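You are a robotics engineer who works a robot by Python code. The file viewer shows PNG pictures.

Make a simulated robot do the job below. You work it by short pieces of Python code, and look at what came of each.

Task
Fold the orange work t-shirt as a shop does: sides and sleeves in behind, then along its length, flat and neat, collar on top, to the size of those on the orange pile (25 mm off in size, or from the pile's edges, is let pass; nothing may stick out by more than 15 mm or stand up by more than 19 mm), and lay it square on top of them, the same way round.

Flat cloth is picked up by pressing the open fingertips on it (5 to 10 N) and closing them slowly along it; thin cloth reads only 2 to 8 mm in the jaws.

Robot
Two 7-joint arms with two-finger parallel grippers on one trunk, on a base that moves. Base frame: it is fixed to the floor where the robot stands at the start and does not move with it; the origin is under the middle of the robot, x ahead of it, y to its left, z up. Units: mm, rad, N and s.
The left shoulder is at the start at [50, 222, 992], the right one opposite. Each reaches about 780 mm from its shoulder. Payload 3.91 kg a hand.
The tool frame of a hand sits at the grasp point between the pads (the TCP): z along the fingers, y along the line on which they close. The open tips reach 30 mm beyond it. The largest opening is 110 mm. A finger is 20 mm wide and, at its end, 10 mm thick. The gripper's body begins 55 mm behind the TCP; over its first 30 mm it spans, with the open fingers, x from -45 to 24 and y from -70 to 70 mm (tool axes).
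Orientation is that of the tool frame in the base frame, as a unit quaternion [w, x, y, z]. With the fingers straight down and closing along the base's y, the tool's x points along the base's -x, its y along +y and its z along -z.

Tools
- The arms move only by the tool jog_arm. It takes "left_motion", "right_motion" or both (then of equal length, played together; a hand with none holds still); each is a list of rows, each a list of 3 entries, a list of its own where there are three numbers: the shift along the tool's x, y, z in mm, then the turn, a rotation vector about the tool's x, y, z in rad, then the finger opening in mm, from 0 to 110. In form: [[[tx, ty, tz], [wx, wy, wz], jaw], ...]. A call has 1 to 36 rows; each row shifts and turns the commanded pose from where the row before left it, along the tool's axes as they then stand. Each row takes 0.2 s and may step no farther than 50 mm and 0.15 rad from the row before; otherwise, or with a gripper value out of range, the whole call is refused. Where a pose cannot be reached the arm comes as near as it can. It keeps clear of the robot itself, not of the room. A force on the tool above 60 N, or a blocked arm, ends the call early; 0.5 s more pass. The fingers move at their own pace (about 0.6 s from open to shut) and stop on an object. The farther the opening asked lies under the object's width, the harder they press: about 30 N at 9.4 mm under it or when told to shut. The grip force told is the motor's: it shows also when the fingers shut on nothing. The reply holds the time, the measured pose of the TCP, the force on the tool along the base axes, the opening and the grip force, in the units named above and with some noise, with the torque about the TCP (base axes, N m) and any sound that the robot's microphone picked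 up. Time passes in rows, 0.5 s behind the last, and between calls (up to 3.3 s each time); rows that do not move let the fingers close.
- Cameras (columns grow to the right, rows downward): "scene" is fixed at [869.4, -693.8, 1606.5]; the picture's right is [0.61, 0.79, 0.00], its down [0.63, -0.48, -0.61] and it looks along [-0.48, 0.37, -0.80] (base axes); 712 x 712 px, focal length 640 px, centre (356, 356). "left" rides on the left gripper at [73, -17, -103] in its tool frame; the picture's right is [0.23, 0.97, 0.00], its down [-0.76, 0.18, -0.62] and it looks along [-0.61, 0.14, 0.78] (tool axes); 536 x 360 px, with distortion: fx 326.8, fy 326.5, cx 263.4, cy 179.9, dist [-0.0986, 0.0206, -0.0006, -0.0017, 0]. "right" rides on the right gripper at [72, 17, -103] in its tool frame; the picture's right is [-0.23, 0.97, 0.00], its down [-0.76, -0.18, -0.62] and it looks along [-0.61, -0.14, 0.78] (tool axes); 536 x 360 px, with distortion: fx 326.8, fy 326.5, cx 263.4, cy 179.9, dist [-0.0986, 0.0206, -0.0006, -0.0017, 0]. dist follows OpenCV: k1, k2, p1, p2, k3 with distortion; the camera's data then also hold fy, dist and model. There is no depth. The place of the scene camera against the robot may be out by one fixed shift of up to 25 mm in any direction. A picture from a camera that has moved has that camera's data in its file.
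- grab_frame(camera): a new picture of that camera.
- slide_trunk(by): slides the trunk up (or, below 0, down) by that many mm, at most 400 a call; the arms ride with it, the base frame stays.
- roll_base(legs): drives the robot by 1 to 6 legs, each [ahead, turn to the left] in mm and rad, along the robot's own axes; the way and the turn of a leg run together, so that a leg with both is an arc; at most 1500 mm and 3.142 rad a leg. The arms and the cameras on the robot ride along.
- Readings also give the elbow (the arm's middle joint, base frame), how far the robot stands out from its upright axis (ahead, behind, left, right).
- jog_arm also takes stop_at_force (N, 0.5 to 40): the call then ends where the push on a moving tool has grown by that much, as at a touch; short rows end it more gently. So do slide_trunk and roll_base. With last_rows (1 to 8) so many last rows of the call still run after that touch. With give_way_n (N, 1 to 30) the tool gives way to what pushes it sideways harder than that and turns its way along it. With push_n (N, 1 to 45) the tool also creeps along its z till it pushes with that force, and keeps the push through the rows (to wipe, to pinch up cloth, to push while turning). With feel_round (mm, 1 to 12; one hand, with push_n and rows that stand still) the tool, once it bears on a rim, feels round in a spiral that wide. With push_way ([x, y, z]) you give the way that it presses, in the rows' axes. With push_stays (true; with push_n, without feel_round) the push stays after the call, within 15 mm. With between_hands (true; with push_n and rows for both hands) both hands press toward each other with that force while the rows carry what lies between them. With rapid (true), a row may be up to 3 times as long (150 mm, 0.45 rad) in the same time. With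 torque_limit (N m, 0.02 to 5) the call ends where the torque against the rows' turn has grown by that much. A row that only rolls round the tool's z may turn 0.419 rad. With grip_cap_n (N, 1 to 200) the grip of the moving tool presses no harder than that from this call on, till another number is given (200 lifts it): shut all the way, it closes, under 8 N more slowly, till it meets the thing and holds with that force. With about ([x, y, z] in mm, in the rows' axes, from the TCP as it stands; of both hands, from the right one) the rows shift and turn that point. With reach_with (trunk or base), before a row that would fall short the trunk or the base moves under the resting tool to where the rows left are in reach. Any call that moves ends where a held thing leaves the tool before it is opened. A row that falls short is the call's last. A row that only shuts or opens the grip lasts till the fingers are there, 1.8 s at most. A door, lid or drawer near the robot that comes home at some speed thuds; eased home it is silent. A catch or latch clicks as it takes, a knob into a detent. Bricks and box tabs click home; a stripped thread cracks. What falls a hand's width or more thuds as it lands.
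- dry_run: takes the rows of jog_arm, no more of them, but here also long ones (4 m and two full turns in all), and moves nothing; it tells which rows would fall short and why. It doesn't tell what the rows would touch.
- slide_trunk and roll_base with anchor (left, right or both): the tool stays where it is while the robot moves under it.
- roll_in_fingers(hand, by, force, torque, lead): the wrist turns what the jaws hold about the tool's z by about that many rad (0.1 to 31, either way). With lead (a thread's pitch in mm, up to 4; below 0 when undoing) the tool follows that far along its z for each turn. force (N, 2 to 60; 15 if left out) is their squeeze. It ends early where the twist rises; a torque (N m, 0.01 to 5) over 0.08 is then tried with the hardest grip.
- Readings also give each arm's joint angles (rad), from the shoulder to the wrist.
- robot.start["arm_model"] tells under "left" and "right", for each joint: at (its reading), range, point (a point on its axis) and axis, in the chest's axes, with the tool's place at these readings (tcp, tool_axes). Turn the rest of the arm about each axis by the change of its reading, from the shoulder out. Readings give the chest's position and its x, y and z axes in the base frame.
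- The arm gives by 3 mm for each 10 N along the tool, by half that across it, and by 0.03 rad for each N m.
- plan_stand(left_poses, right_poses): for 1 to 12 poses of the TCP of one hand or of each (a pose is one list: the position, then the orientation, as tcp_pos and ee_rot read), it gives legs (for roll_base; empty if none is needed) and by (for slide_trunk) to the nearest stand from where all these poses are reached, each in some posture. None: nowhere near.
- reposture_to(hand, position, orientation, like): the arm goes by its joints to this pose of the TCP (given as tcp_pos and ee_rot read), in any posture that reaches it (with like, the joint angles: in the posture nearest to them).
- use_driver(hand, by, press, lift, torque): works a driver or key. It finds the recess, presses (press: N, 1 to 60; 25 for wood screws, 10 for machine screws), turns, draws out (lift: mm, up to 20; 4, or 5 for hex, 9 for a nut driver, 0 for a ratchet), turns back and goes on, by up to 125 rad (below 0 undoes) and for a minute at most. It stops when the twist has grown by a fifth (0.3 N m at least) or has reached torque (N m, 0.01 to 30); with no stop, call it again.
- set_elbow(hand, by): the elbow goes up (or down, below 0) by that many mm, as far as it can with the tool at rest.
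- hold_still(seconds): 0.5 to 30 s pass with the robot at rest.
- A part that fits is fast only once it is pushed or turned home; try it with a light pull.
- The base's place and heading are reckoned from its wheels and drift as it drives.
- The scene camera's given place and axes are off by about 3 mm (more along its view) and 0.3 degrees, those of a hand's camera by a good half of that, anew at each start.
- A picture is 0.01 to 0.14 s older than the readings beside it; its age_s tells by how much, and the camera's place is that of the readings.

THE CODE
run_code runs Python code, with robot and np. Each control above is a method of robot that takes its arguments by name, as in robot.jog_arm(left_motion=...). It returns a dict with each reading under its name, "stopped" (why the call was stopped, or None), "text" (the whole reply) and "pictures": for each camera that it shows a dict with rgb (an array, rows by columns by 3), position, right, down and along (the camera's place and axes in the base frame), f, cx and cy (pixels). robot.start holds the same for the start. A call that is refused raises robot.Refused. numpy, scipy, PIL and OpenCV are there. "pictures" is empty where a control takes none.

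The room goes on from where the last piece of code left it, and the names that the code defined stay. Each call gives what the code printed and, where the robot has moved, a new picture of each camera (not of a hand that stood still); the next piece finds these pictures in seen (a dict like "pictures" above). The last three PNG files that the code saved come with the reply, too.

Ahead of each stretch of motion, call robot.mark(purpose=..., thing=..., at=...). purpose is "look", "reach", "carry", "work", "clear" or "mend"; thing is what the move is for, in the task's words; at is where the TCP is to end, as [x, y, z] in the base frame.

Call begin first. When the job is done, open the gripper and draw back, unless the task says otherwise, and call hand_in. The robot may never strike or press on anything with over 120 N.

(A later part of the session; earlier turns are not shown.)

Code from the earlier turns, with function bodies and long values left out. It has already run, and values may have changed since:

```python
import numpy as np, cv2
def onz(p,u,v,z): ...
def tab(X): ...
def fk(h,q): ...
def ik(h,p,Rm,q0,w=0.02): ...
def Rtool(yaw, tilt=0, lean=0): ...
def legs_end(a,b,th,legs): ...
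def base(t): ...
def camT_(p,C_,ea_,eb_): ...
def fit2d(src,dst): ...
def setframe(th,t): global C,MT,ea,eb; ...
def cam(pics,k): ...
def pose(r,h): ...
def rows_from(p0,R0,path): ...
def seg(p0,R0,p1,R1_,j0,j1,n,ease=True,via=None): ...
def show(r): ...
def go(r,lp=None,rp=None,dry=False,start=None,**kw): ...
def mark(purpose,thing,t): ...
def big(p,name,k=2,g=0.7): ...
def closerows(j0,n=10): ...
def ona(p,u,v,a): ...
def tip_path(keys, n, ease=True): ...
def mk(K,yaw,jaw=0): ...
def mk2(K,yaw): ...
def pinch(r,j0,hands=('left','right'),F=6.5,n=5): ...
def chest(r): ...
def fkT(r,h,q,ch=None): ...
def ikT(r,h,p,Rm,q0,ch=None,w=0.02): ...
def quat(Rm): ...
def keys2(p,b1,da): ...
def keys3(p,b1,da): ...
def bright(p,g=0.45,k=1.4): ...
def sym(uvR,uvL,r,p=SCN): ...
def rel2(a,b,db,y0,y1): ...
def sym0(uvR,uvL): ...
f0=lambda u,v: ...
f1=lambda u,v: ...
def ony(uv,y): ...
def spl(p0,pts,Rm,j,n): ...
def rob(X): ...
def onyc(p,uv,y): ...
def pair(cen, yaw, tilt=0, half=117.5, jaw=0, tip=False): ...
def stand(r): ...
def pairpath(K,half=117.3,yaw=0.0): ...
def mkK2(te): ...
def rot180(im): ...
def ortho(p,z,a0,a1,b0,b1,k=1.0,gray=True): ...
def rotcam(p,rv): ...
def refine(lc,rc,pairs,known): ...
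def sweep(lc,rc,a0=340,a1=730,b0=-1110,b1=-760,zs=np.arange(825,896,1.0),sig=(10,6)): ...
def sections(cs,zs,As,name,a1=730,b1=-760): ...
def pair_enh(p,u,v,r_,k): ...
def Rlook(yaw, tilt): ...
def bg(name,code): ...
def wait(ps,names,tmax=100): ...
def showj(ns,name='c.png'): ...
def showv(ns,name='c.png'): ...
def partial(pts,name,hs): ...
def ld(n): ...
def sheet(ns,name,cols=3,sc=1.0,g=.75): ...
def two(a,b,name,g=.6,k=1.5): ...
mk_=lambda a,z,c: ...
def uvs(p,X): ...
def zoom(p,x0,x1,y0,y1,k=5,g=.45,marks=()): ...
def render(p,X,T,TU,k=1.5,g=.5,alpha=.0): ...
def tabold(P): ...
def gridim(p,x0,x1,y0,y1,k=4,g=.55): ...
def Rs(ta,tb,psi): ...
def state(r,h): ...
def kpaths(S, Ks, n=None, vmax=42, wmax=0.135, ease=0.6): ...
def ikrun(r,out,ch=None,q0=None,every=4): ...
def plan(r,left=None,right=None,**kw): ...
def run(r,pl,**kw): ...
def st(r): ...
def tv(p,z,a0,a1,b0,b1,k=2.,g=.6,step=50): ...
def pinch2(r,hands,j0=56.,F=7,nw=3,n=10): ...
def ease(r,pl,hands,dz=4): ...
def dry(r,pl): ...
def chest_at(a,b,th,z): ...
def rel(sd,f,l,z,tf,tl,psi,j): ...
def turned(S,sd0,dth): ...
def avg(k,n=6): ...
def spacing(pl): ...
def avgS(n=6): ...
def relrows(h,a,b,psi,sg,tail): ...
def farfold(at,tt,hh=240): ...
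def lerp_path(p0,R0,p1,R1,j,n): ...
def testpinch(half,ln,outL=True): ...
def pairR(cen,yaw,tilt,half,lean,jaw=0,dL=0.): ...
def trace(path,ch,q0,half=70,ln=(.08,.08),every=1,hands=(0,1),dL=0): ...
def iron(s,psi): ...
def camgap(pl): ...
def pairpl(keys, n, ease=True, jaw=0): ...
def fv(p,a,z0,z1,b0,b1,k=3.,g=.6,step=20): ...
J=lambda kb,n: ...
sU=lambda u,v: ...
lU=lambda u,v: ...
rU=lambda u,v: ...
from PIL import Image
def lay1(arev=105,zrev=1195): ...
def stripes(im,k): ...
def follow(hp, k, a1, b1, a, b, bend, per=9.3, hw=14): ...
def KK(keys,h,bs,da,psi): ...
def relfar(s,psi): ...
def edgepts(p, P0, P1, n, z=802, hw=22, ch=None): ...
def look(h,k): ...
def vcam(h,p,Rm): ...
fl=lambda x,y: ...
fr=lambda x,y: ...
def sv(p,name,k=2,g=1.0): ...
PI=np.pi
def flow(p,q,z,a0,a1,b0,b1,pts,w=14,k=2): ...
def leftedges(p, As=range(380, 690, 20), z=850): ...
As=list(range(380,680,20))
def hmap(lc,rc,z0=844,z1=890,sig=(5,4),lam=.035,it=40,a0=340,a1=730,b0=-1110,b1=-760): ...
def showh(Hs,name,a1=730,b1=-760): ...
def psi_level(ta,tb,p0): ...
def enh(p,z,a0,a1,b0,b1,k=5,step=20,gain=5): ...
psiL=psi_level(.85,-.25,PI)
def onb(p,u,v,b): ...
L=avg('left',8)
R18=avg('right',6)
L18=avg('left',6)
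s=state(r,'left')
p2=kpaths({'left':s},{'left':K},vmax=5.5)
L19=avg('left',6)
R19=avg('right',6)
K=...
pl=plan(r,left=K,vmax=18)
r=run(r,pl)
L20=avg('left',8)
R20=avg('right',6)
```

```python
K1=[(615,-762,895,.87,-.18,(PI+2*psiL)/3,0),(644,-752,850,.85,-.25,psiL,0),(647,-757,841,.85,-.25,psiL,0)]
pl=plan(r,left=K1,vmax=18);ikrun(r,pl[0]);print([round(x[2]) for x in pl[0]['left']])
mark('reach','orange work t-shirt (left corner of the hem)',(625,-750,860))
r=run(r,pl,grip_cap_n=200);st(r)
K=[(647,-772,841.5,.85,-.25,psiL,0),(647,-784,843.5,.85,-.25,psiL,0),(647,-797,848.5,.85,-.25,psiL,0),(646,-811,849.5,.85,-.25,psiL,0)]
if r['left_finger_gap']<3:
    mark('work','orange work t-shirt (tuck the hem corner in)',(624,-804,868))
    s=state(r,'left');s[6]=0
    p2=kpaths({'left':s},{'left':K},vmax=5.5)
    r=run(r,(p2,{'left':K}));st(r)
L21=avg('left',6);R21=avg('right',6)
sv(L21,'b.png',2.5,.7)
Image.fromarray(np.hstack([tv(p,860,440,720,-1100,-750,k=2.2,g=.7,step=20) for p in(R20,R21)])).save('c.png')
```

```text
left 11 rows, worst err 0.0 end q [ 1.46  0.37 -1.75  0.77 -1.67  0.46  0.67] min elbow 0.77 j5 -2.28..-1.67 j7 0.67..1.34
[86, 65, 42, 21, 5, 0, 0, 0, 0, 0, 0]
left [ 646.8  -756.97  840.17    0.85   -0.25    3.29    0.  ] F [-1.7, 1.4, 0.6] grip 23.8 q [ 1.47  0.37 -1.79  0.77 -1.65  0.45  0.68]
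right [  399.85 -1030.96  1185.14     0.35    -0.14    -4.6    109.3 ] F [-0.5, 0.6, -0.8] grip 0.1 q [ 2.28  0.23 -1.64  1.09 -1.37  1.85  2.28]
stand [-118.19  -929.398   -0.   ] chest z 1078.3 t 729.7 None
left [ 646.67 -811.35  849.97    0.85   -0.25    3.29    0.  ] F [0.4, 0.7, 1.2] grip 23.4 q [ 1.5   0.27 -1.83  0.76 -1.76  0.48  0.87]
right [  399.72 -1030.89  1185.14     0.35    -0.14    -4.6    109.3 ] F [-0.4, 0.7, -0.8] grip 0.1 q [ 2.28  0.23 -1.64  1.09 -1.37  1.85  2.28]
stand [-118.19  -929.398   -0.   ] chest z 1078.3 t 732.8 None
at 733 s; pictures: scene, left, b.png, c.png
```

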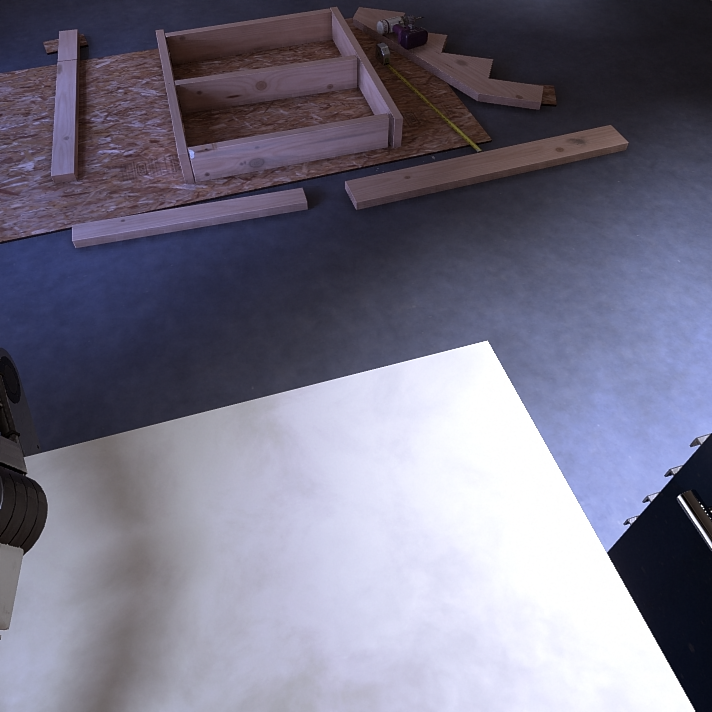

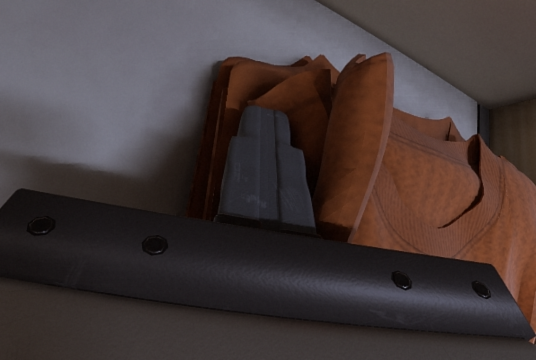

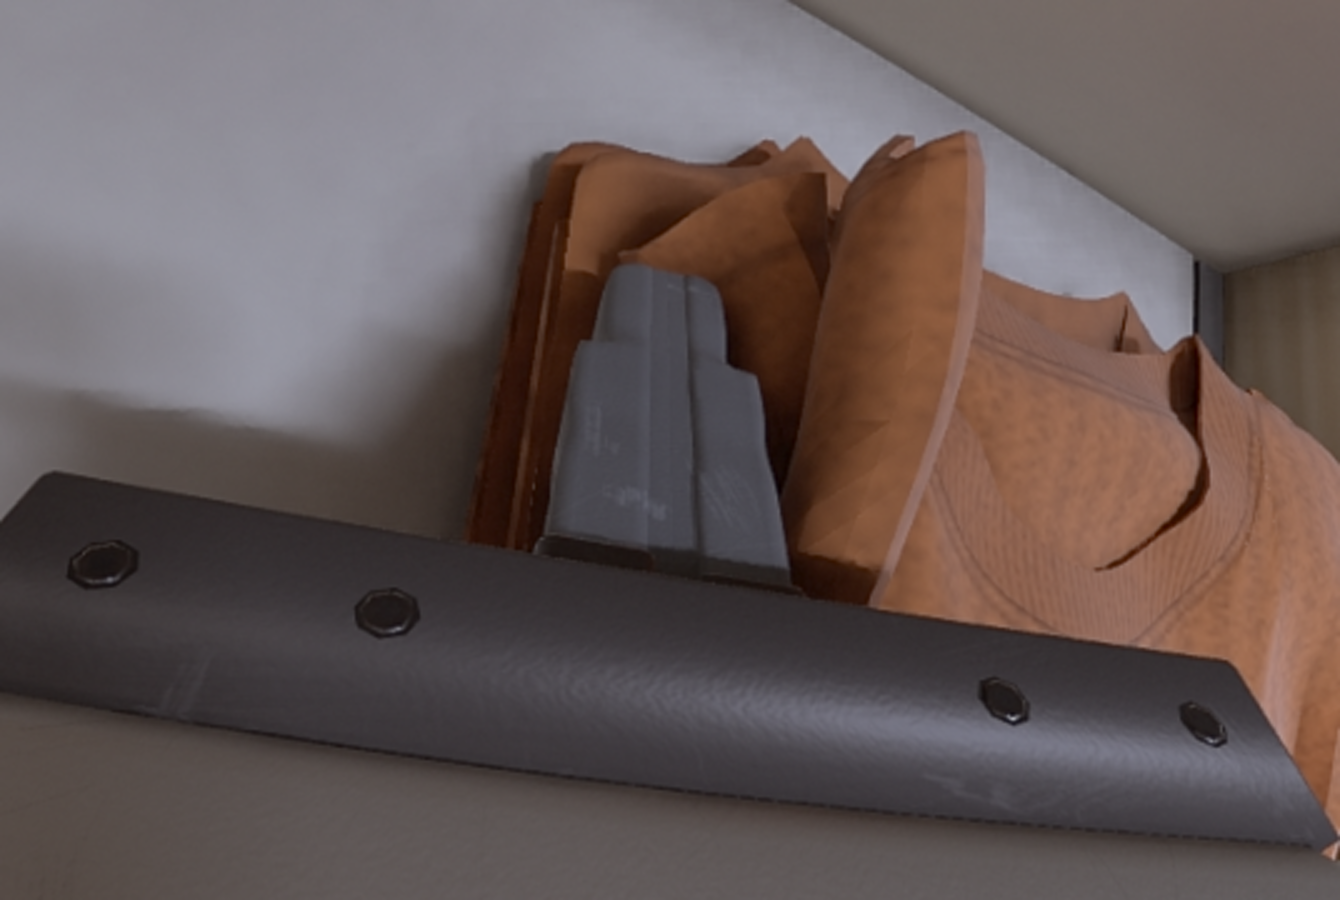

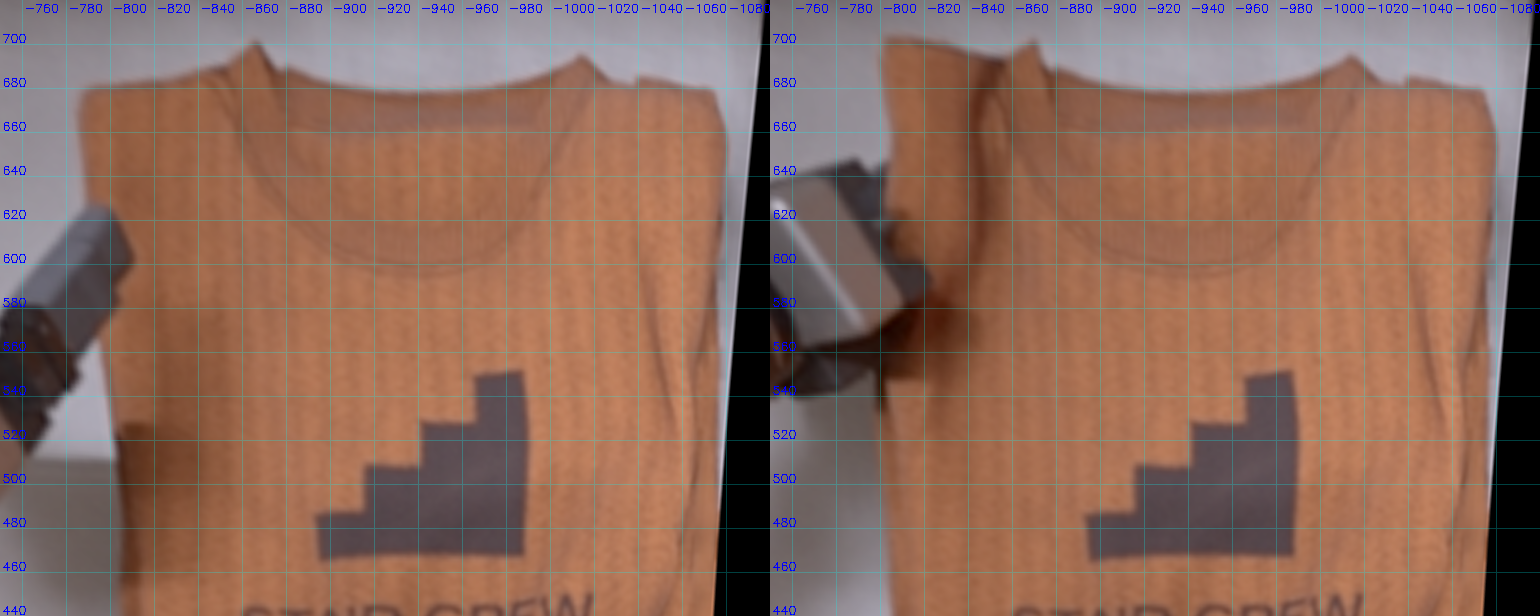

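```python
K=[(645,-808,855,.85,-.25,psiL,0),(640,-794,863,.85,-.25,psiL,0),(628,-778,876,.85,-.22,psiL,4),(595,-782,915,.9,-.1,(PI+psiL)/2,60),(565,-797,945,.95,0,PI,100)]
pl=plan(r,left=K,vmax=14);ikrun(r,pl[0])
mark('clear','orange work t-shirt',(541,-797,962))
r=run(r,pl);st(r)
L22=avg('left',8);R22=avg('right',6)
Image.fromarray(np.hstack([tv(p,850,490,720,-900,-750,k=4,g=.7,step=20) for p in(L20,L22)])).save('a.png');print(L22['position'])
Image.fromarray(np.hstack([tv(p,860,440,720,-1100,-750,k=2.2,g=.7,step=20) for p in(R20,R22)])).save('c.png')
for p in(L20,L22):print(np.round(leftedges(p,range(540,680,10)),1))
```

```text
left 15 rows, worst err 0.0 end q [ 1.81  0.49 -1.95  1.48 -2.29  0.91  1.37] min elbow 0.78 j5 -2.29..-1.76 j7 0.87..1.37
left [ 565.12 -795.86  945.68    0.95   -0.      3.15  100.  ] F [-0.6, 2.1, 1.2] grip 0.1 q [ 1.84  0.48 -1.99  1.47 -2.27  0.88  1.4 ]
right [  399.72 -1030.89  1185.24     0.35    -0.14    -4.6    109.3 ] F [-0.1, 0.7, -0.8] grip 0.0 q [ 2.28  0.24 -1.64  1.09 -1.37  1.85  2.28]
stand [-118.19  -929.398   -0.   ] chest z 1079.0 t 736.3 None
[ 498.90629566 -778.34126411 1081.2       ]
[-786.6 -785.4 -783.9 -783.1 -783.6 -784.4 -783.4 -779.9 -777.6 -776.6 -776.9 -778.4 -782.1 -786.6]
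[-786.4 -785.1 -783.6 -782.1 -780.9 -779.9 -779.9 -780.9 -781.4 -780.4 -778.9 -777.9 -782.9 -789.1]
at 736 s; pictures: scene, left, a.png, c.png
```

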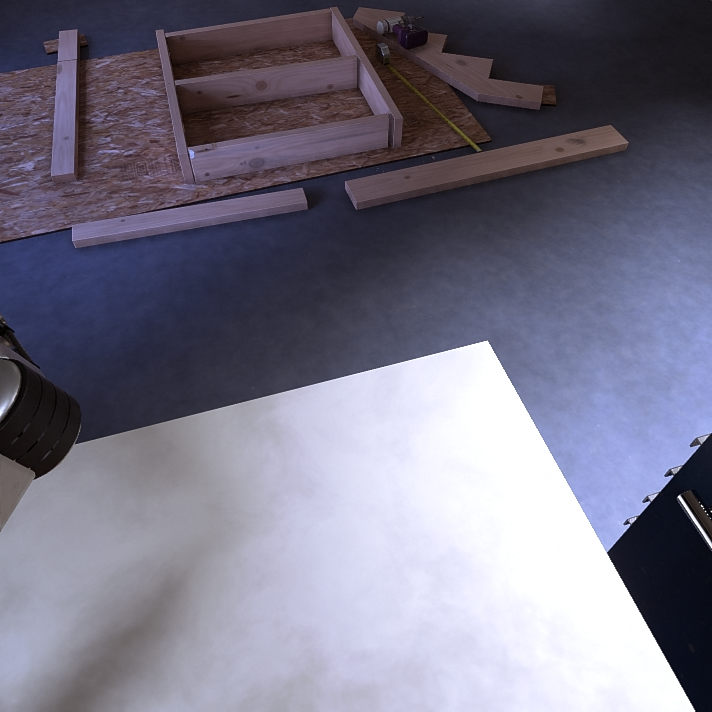

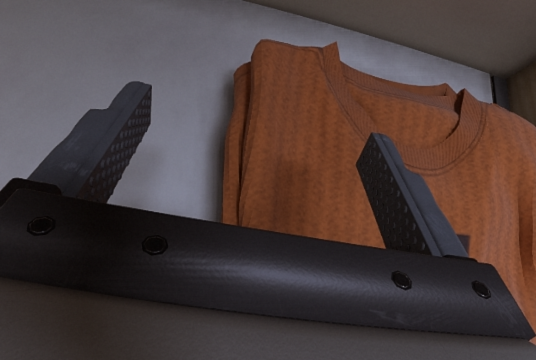

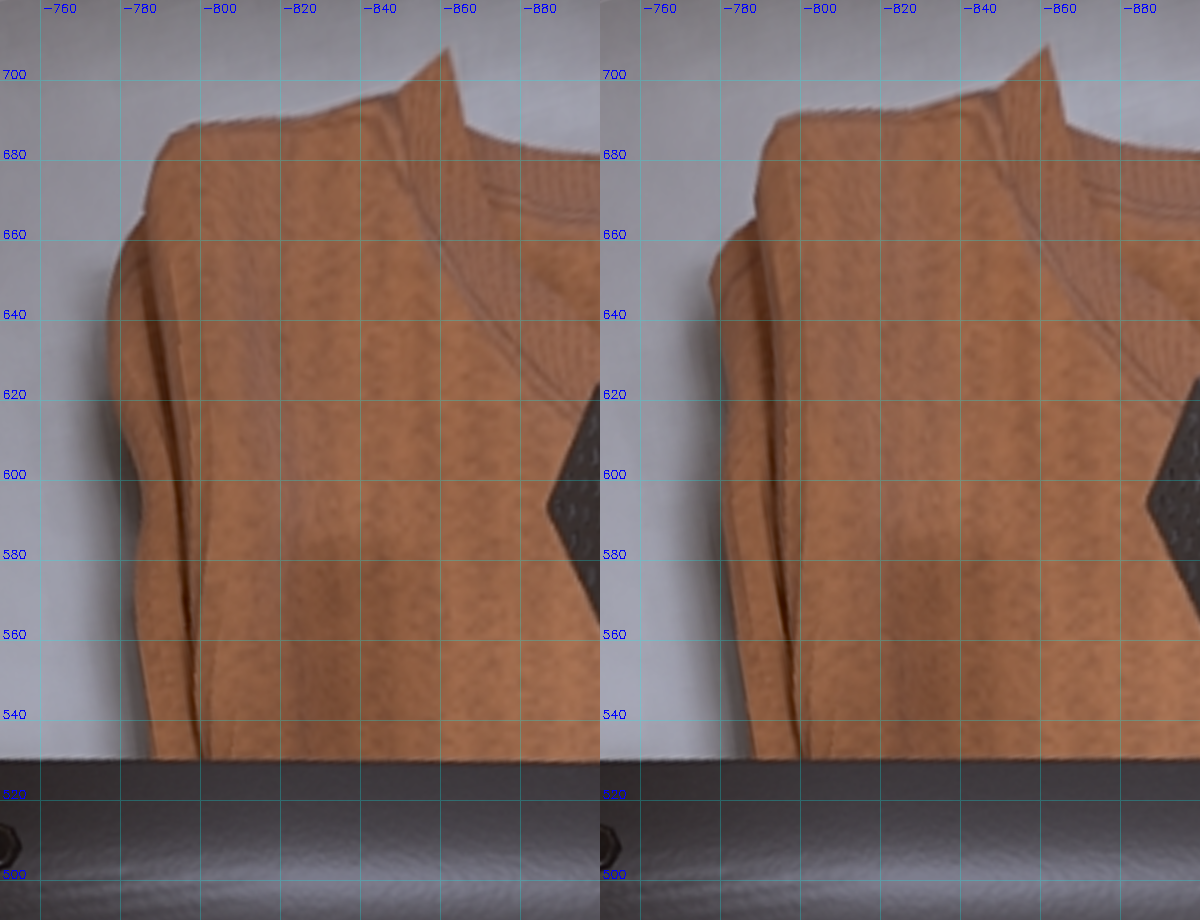

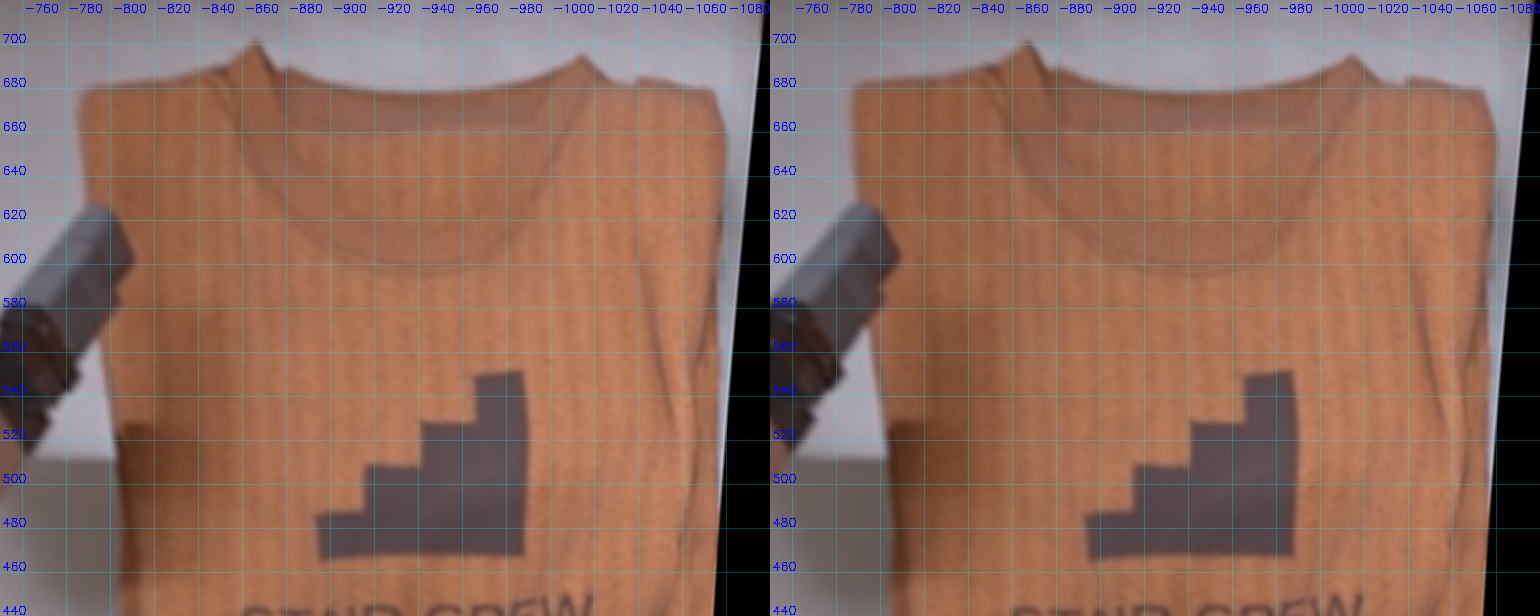

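```python
def rightedges(p,As,z=858):
    out=[]
    for a_ in As:
        im=ortho(p,z,a_-3,a_+3,-1088,-1040,4).mean(0)[::-1];red=(im[:,0]-im[:,2])/(im.sum(1)+15)
        i=np.argmax(red>.12);out.append(-1088+(i+.5)/4)
    return np.array(out)
AR=list(range(560,690,10));print(AR);print(np.round(rightedges(R22,AR),1))
K1=[(630,-797,895,.87,0,PI,64),(655,-797,868,.85,0,PI,60),(657,-797,857.5,.85,0,PI,60)]
pl=plan(r,left=K1,vmax=18);ikrun(r,pl[0])
p2=kpaths({'left':np.array(K1[-1],float)},{'left':[(656,-783,857.5,.85,0,PI,60)]},n=5,ease=.3)
mark('reach','orange work t-shirt (left shoulder)',(634,-797,877))
r=run(r,pl)
mark('work','orange work t-shirt (draw the collar end square)',(633,-783,877))
r=run(r,(p2,{'left':[(656,-783,857.5,.85,0,PI,60)]}));st(r)
L23=avg('left',6);R23=avg('right',6)
print(np.round(rightedges(R23,AR),1))
flow(R22,R23,858,300,760,-1140,-730,[(468,-900,16),(468,-985,16),(548,-980,16),(428,-1010,16),(600,-940,16),(690,-868,16),(685,-1015,16)],w=12)
Image.fromarray(tv(L23,855,590,720,-900,-740,k=5,g=.7,step=20)).save('a.png')
Image.fromarray(np.hstack([tv(p,860,340,720,-1100,-750,k=2.2,g=.7,step=20) for p in(R22,R23)])).save('c.png')
```

```text
[560, 570, 580, 590, 600, 610, 620, 630, 640, 650, 660, 670, 680]
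[-1076.6 -1075.9 -1075.4 -1075.1 -1075.6 -1077.1 -1077.6 -1077.9 -1078.6 -1079.9 -1079.4 -1076.4 -1070.9]
left 10 rows, worst err 0.0 end q [ 1.54  0.13 -1.92  0.63 -1.9   0.64  0.83] min elbow 0.63 j5 -2.25..-1.90 j7 0.83..1.37
left [ 655.91 -782.52  857.48    0.84    0.      3.14   60.  ] F [1.0, -0.4, 1.1] grip 0.4 q [ 1.54  0.18 -1.92  0.66 -1.9   0.64  0.81]
right [  399.72 -1030.89  1185.14     0.35    -0.14    -4.6    109.3 ] F [-0.2, 0.7, -0.8] grip 0.0 q [ 2.28  0.24 -1.64  1.09 -1.37  1.85  2.28]
stand [-118.19  -929.398   -0.   ] chest z 1079.0 t 740.2 None
[-1076.6 -1075.9 -1075.4 -1075.1 -1075.6 -1076.9 -1077.6 -1077.6 -1078.1 -1079.1 -1079.1 -1076.4 -1071.1]
(468,-900): da 0.5 db 1.5  c 0.98
(468,-985): da 0.5 db 2.5  c 1.00
(548,-980): da 3.5 db 5.5  c 1.00
(428,-1010): da 0.0 db 0.5  c 1.00
(600,-940): da 4.0 db 6.0  c 0.90
(690,-868): da 0.5 db 7.0  c 0.90
(685,-1015): da 0.5 db 0.5  c 0.97
at 740 s; pictures: scene, left, a.png, c.png
```

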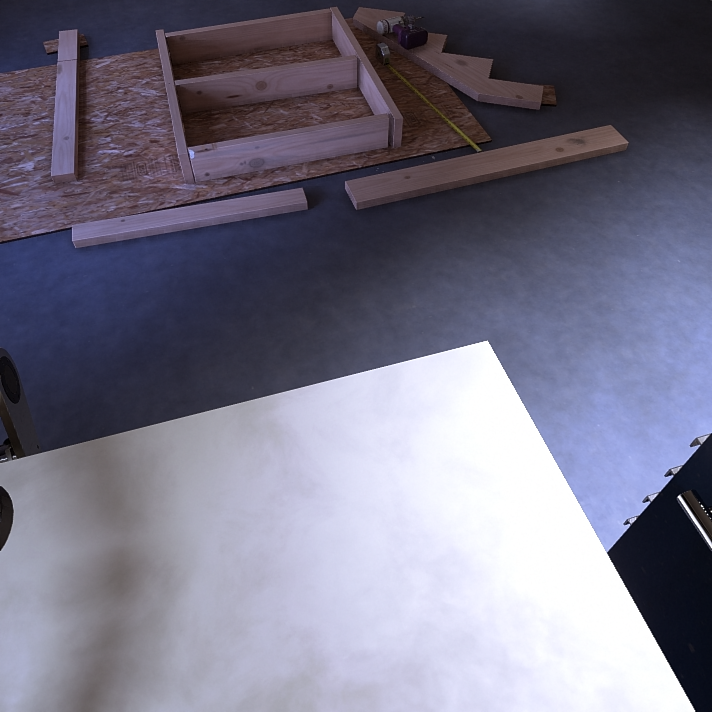

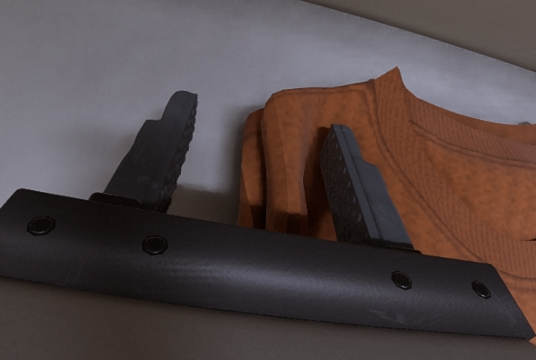

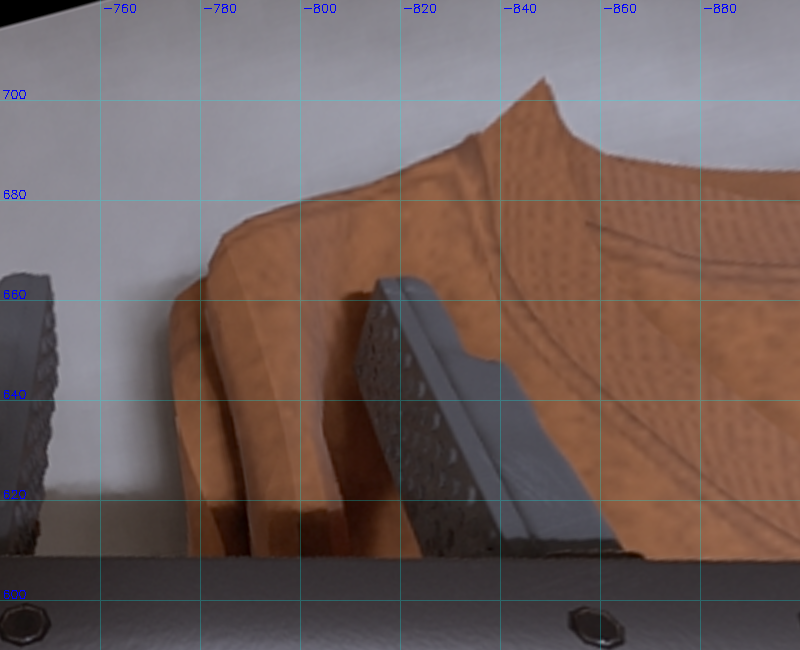

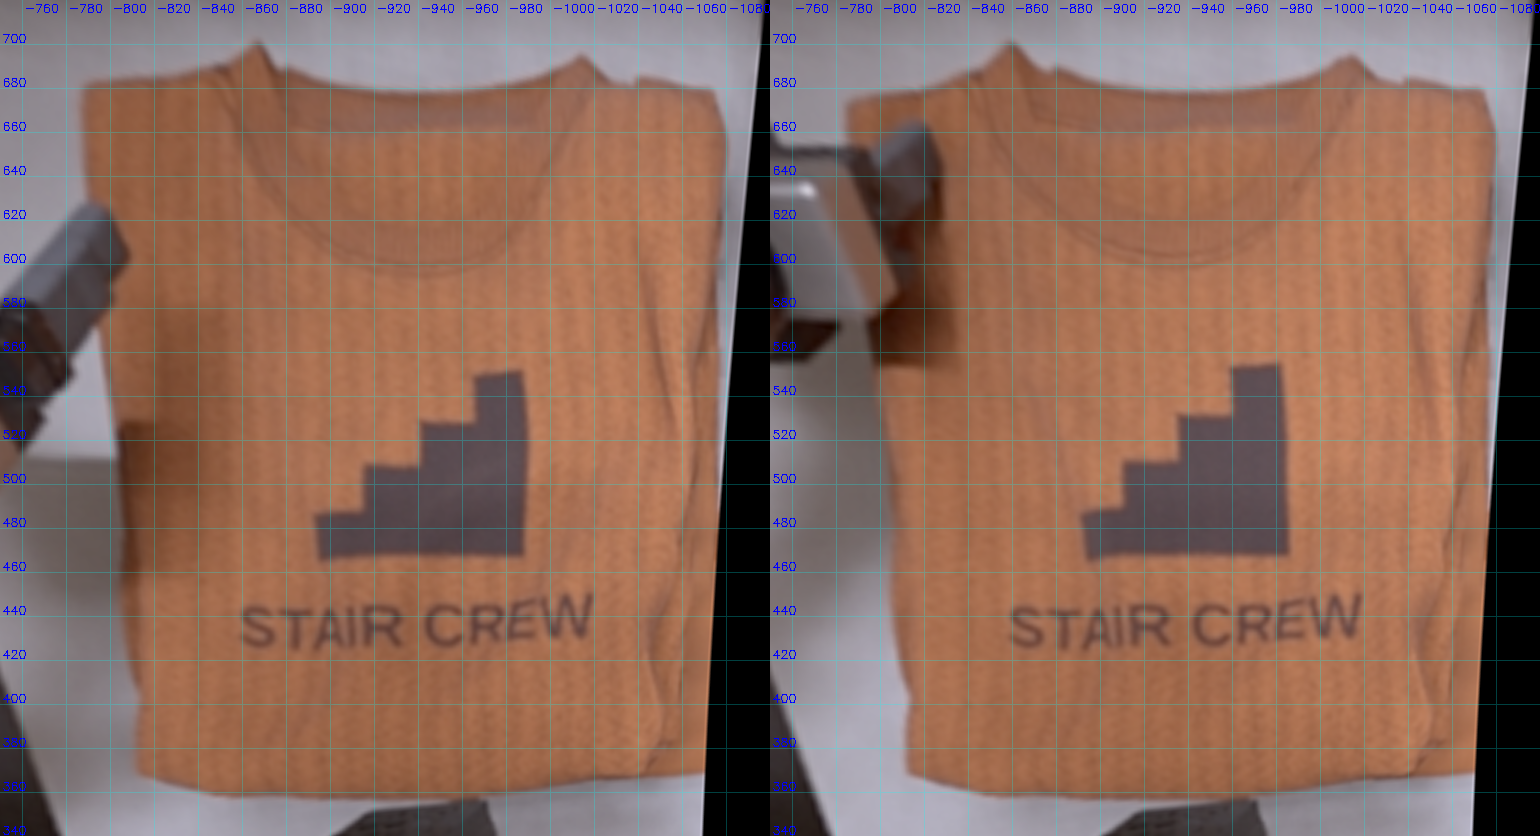

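```python
AL=list(range(615,665,5))
print(np.round(leftedges(L23,AL,z=842),1))
mark('mend','orange work t-shirt (draw the left shoulder and hem flap back in)',(633,-800,873))
Rm=pose(r,'left')[1];dn=(Rm.T@[0,0,-1.]).round(3).tolist();sd=(Rm.T@[0,-1.,0])
rows=[[[0,0,0],[0,0,0],60.]]*4+[[(sd*d).round(2).tolist(),[0,0,0],60.] for d in(2,3,3,3,3,3)]+[[[0,0,0],[0,0,0],60.]]
r=robot.jog_arm(left_motion=rows,push_n=7,push_way=dn);st(r)
L24=avg('left',6);R24=avg('right',6)
print(np.round(leftedges(L24,AL,z=842),1))
Image.fromarray(np.hstack([tv(p,848,590,720,-900,-750,k=5,g=.7,step=20) for p in(L23,L24)])).save('a.png')
Image.fromarray(np.hstack([tv(p,860,340,720,-1100,-750,k=2.2,g=.7,step=20) for p in(R22,R24)])).save('c.png')
```

```text
[-777.6 -777.1 -776.6 -776.1 -775.6 -775.1 -774.6 -774.4 -774.1 -774.4]
left [ 657.07 -796.38  852.79    0.86    0.01    3.15   59.4 ] F [-0.7, 5.3, 5.6] grip 0.0 q [ 1.53  0.13 -1.92  0.62 -1.92  0.63  0.84]
right [  398.96 -1030.83  1185.54     0.35    -0.14    -4.6    109.3 ] F [-0.2, 0.7, -0.8] grip 0.1 q [ 2.28  0.24 -1.64  1.09 -1.37  1.85  2.28]
stand [-118.19  -929.398   -0.   ] chest z 1079.1 t 742.7 None
[-778.1 -777.9 -777.6 -777.1 -776.9 -776.1 -775.4 -774.6 -773.9 -773.4]
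at 743 s; pictures: scene, left, a.png, c.png
```

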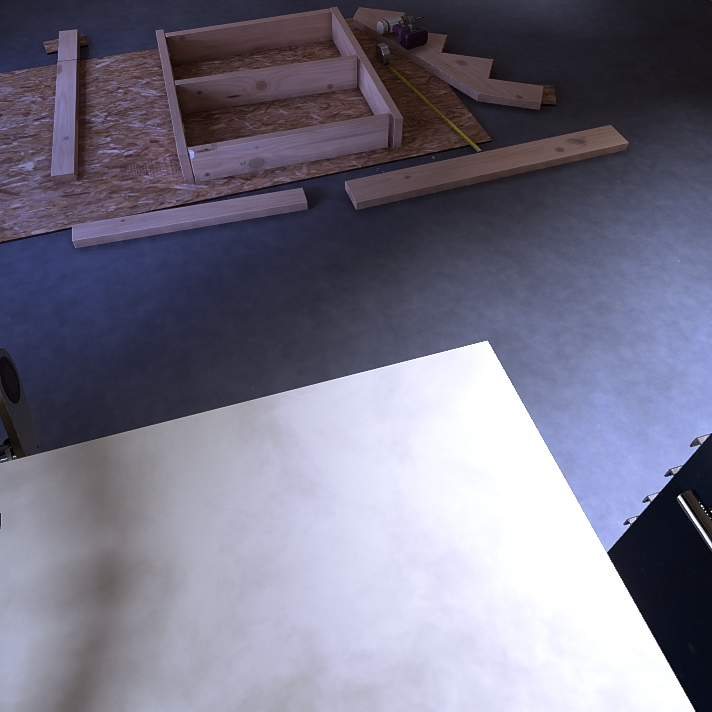

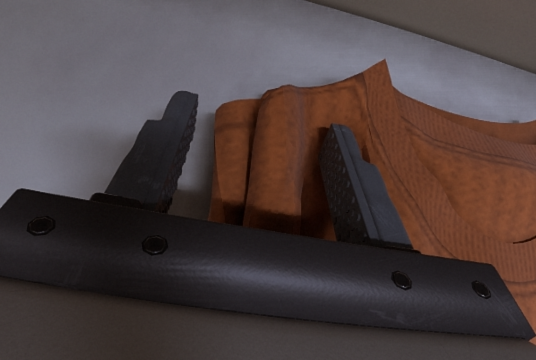

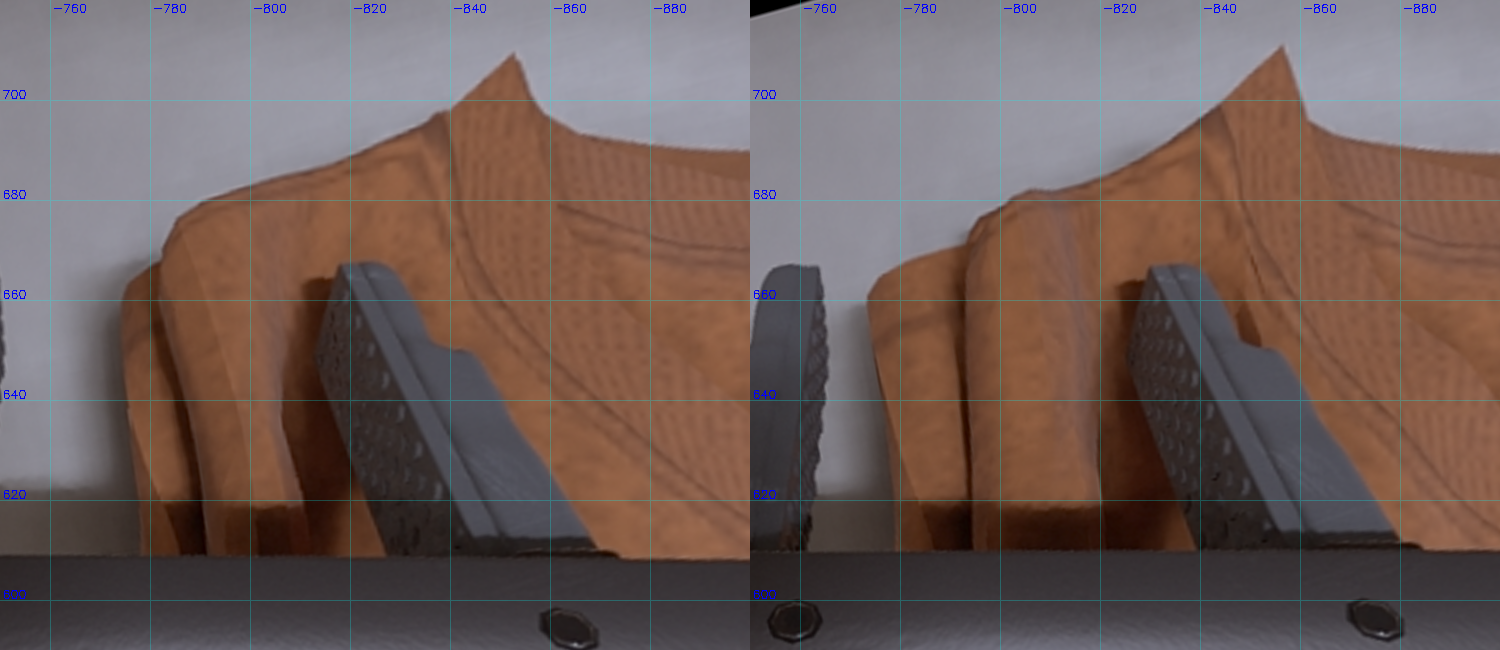

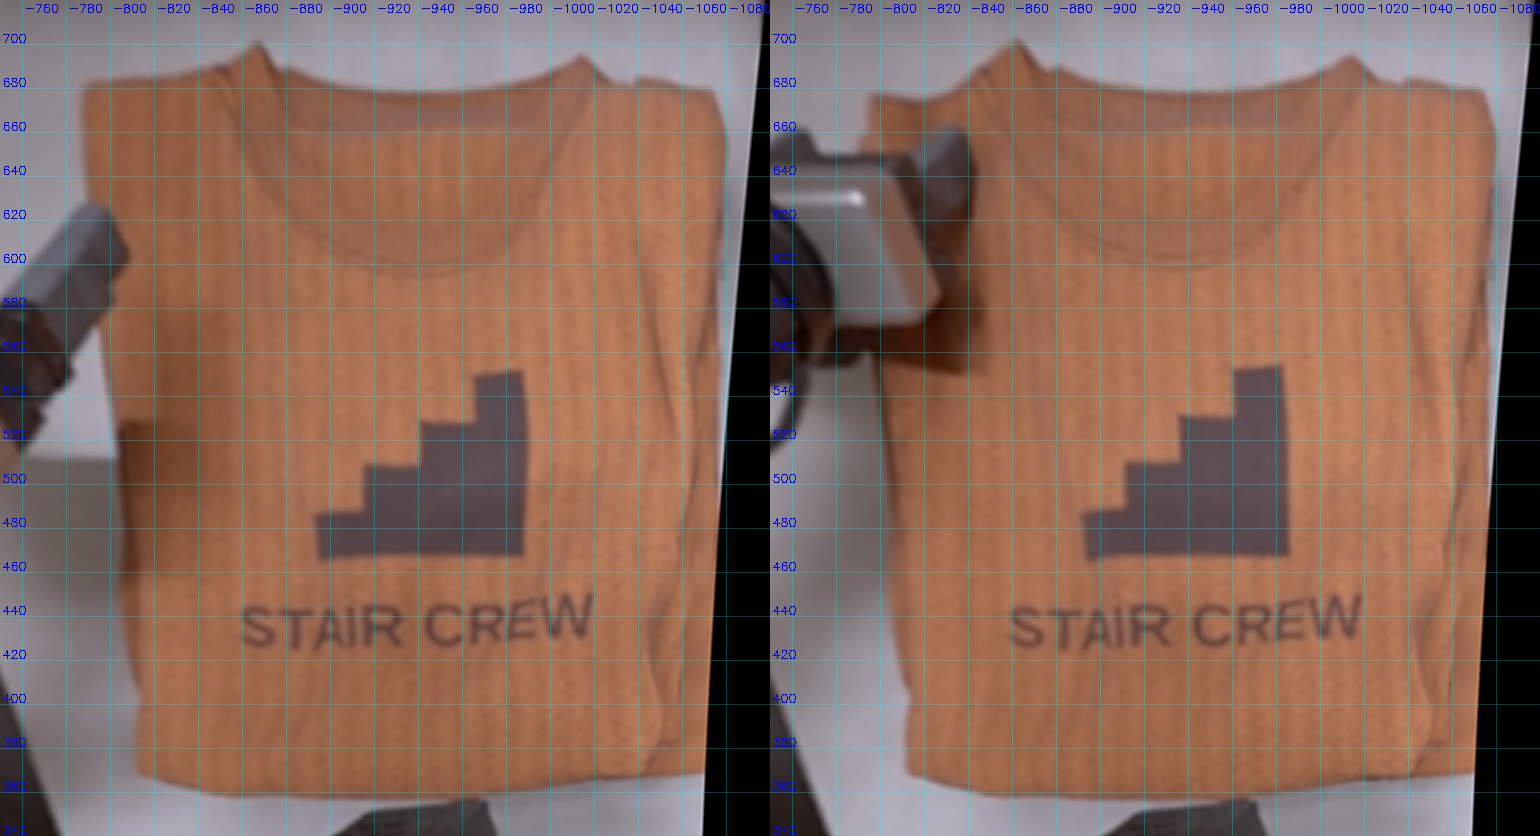

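```python
ta,tb=.8,-.45;psiW=psi_level(ta,tb,PI+.2);RW=Rs(ta,tb,psiW);print(psiW,np.round(RW,2))
JW=100.
cW=RW@np.array([-8,-(JW/2+8),0.])   # rounded low corner of the left finger, from the tips' middle
print(np.round(cW,1))
def KW(a_,b_,z_,j=JW): return (a_-cW[0],b_-cW[1],z_-cW[2],ta,tb,psiW,j)
K1=[(655,-797,868,.85,0,PI,60),(650,-803,890,.83,-.2,(PI+psiW)/2,80),KW(640,-764,858),KW(640,-770,846)]
print(np.round(K1,2))
pl=plan(r,left=K1,vmax=14);q=ikrun(r,pl[0])
for p,Rm,j in pl[0]['left']:
    T=p+30*Rm[:,2];print(np.round(T+Rm@[-8,-(j/2+8),0]),np.round(T+Rm@[-8,j/2,0]),round(j))
p2=kpaths({'left':np.array(K1[-1])},{'left':[KW(640,-786,842),KW(640,-800,839),KW(640,-828,841)]},vmax=5);ikrun(r,p2,q0=q)
```

```text
3.3761529666363166 [[ 0.72 -0.    0.69]
 [ 0.37 -0.84 -0.39]
 [ 0.58  0.54 -0.61]]
[ -5.8  45.8 -36. ]
[[ 655.   -797.    868.      0.85    0.      3.14   60.  ]
 [ 650.   -803.    890.      0.83   -0.2     3.26   80.  ]
 [ 645.77 -809.84  893.96    0.8    -0.45    3.38  100.  ]
 [ 645.77 -815.84  881.96    0.8    -0.45    3.38  100.  ]]
left 9 rows, worst err 0.0 end q [ 1.45  0.31 -1.55  0.7  -1.46  0.57  0.53] min elbow 0.66 j5 -1.91..-1.46 j7 0.53..0.84
[ 650. -759.  860.] [ 650. -827.  860.] 60
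[ 648. -759.  868.] [ 648. -829.  870.] 62
[ 647. -758.  873.] [ 647. -835.  882.] 69
[ 645. -758.  873.] [ 645. -842.  893.] 78
[ 643. -758.  869.] [ 643. -846.  901.] 86
[ 642. -759.  863.] [ 641. -850.  909.] 93
[ 640. -762.  859.] [ 640. -853.  915.] 99
[ 640. -764.  858.] [ 640. -855.  916.] 100
[ 640. -770.  846.] [ 640. -861.  904.] 100
left 16 rows, worst err 0.0 end q [ 1.46  0.17 -1.6   0.63 -1.52  0.54  0.65] min elbow 0.63 j5 -1.52..-1.46 j7 0.53..0.65
at 743 s; pictures: none, as the robot has not moved
```

```python
mark('mend','orange work t-shirt (roll the hem fold inward)',(625,-834,893))
r=run(r,pl);st(r)
L25=avg('left',6);sv(L25,'a.png',2,.7)
K=[KW(640,-786,842),KW(640,-800,839)]
p2=kpaths({'left':state(r,'left')},{'left':K},vmax=5.5)
r=run(r,(p2,{'left':K}));st(r)
L26=avg('left',6);sv(L26,'b.png',2,.7)
def corner(r):
    p,Rm=pose(r,'left');return np.round(p+30*Rm[:,2]+Rm@[-8,-(r['left_finger_gap']/2+8),0],1)
print(corner(r))
```

```text
left [ 644.98 -819.22  878.5     0.79   -0.45    3.37   98.3 ] F [-1.2, 2.4, -0.2] grip 0.1 q [ 1.45  0.3  -1.55  0.7  -1.46  0.57  0.53]
right [  399.72 -1030.89  1185.24     0.35    -0.14    -4.6    109.3 ] F [-0.1, 1.3, -0.8] grip 0.0 q [ 2.28  0.24 -1.64  1.09 -1.37  1.85  2.28]
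stand [-118.19  -929.398   -0.   ] chest z 1079.0 t 744.9 None
left [ 646.9  -845.09  876.48    0.8    -0.45    3.37   98.3 ] F [0.9, 2.4, 2.6] grip 0.2 q [ 1.45  0.24 -1.58  0.66 -1.5   0.55  0.59]
right [  399.53 -1030.64  1185.24     0.35    -0.14    -4.6    109.3 ] F [0.1, 1.3, -0.7] grip 0.1 q [ 2.28  0.24 -1.64  1.09 -1.37  1.85  2.28]
stand [-118.19  -929.398   -0.   ] chest z 1079.1 t 746.8 None
[ 641.3 -799.8  841.2]
at 747 s; pictures: scene, left, a.png, b.png
```

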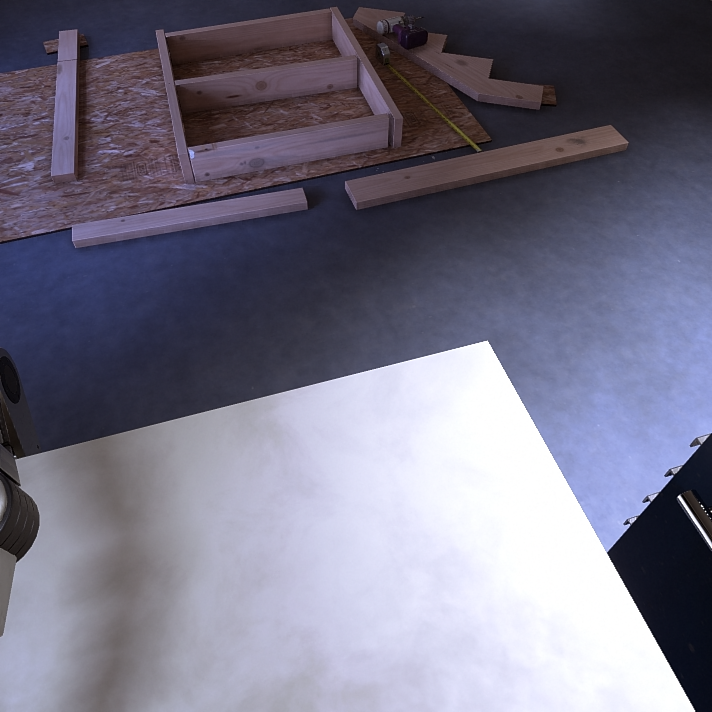

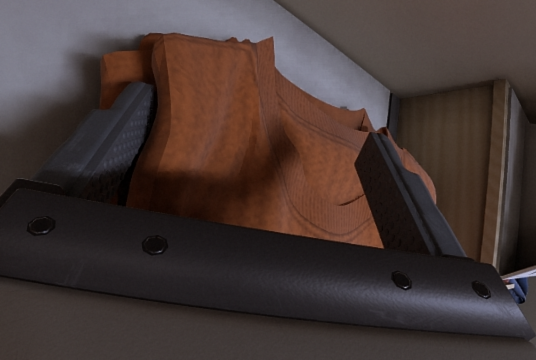

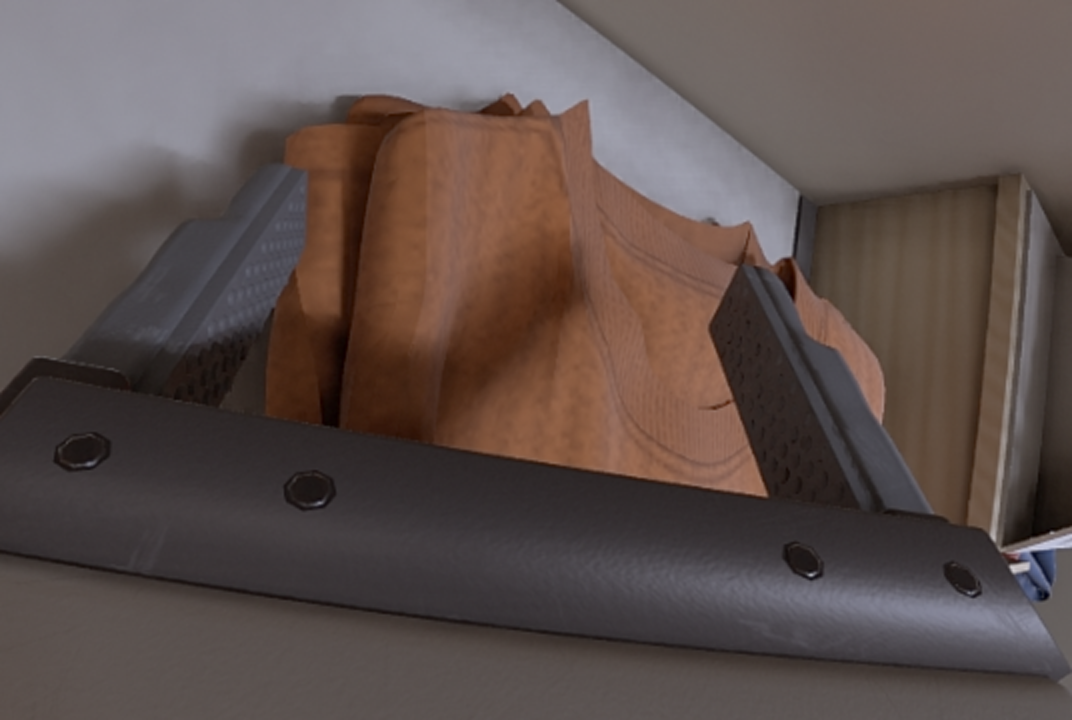

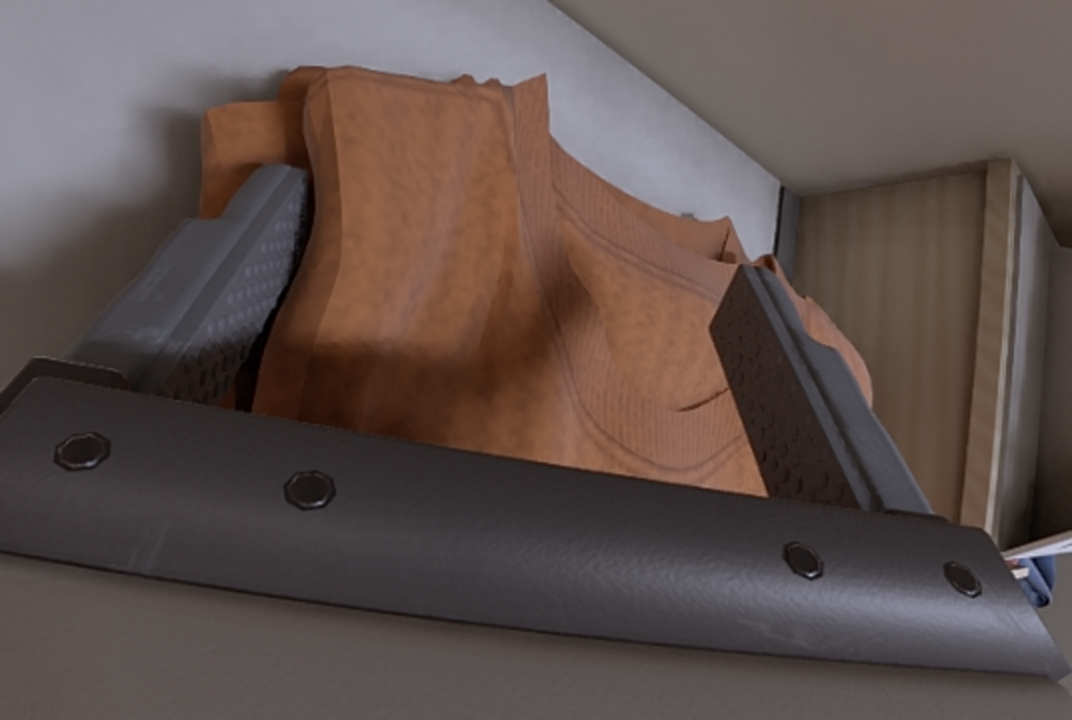

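```python
Rm=pose(r,'left')[1];dn=(Rm.T@[0,0,-1.]).round(3).tolist();sd=(Rm.T@[0,-1.,0])
rows=[[[0,0,0],[0,0,0],JW]]*4+[[(sd*d).round(2).tolist(),[0,0,0],JW] for d in(2,3,3,3,3,3)]+[[[0,0,0],[0,0,0],JW]]
r=robot.jog_arm(left_motion=rows,push_n=6,push_way=dn);st(r);print(corner(r))
L27=avg('left',6);R27=avg('right',6);sv(L27,'b.png',2.5,.7)
for nm,p,uv in(('L25',L25,(287/2,140/2)),('L26',L26,(204/2,115/2))): print(nm,np.round(onz(p,*uv,838)),np.round(onz(p,*uv,845)))
```

```text
left [ 646.7  -861.78  876.47    0.81   -0.45    3.37  100.9 ] F [1.0, 2.3, 6.0] grip 0.0 q [ 1.45  0.2  -1.59  0.65 -1.52  0.53  0.63]
right [  399.28 -1030.83  1185.44     0.35    -0.14    -4.6    109.3 ] F [0.1, 1.3, -0.9] grip 0.1 q [ 2.28  0.24 -1.64  1.09 -1.37  1.85  2.28]
stand [-118.19  -929.398   -0.   ] chest z 1079.0 t 750.8 None
[ 641.2 -815.4  840.5]
L25 [ 662. -773.  838.] [ 659. -770.  845.]
L26 [ 662. -779.  838.] [ 659. -778.  845.]
at 751 s; pictures: scene, left, b.png
```

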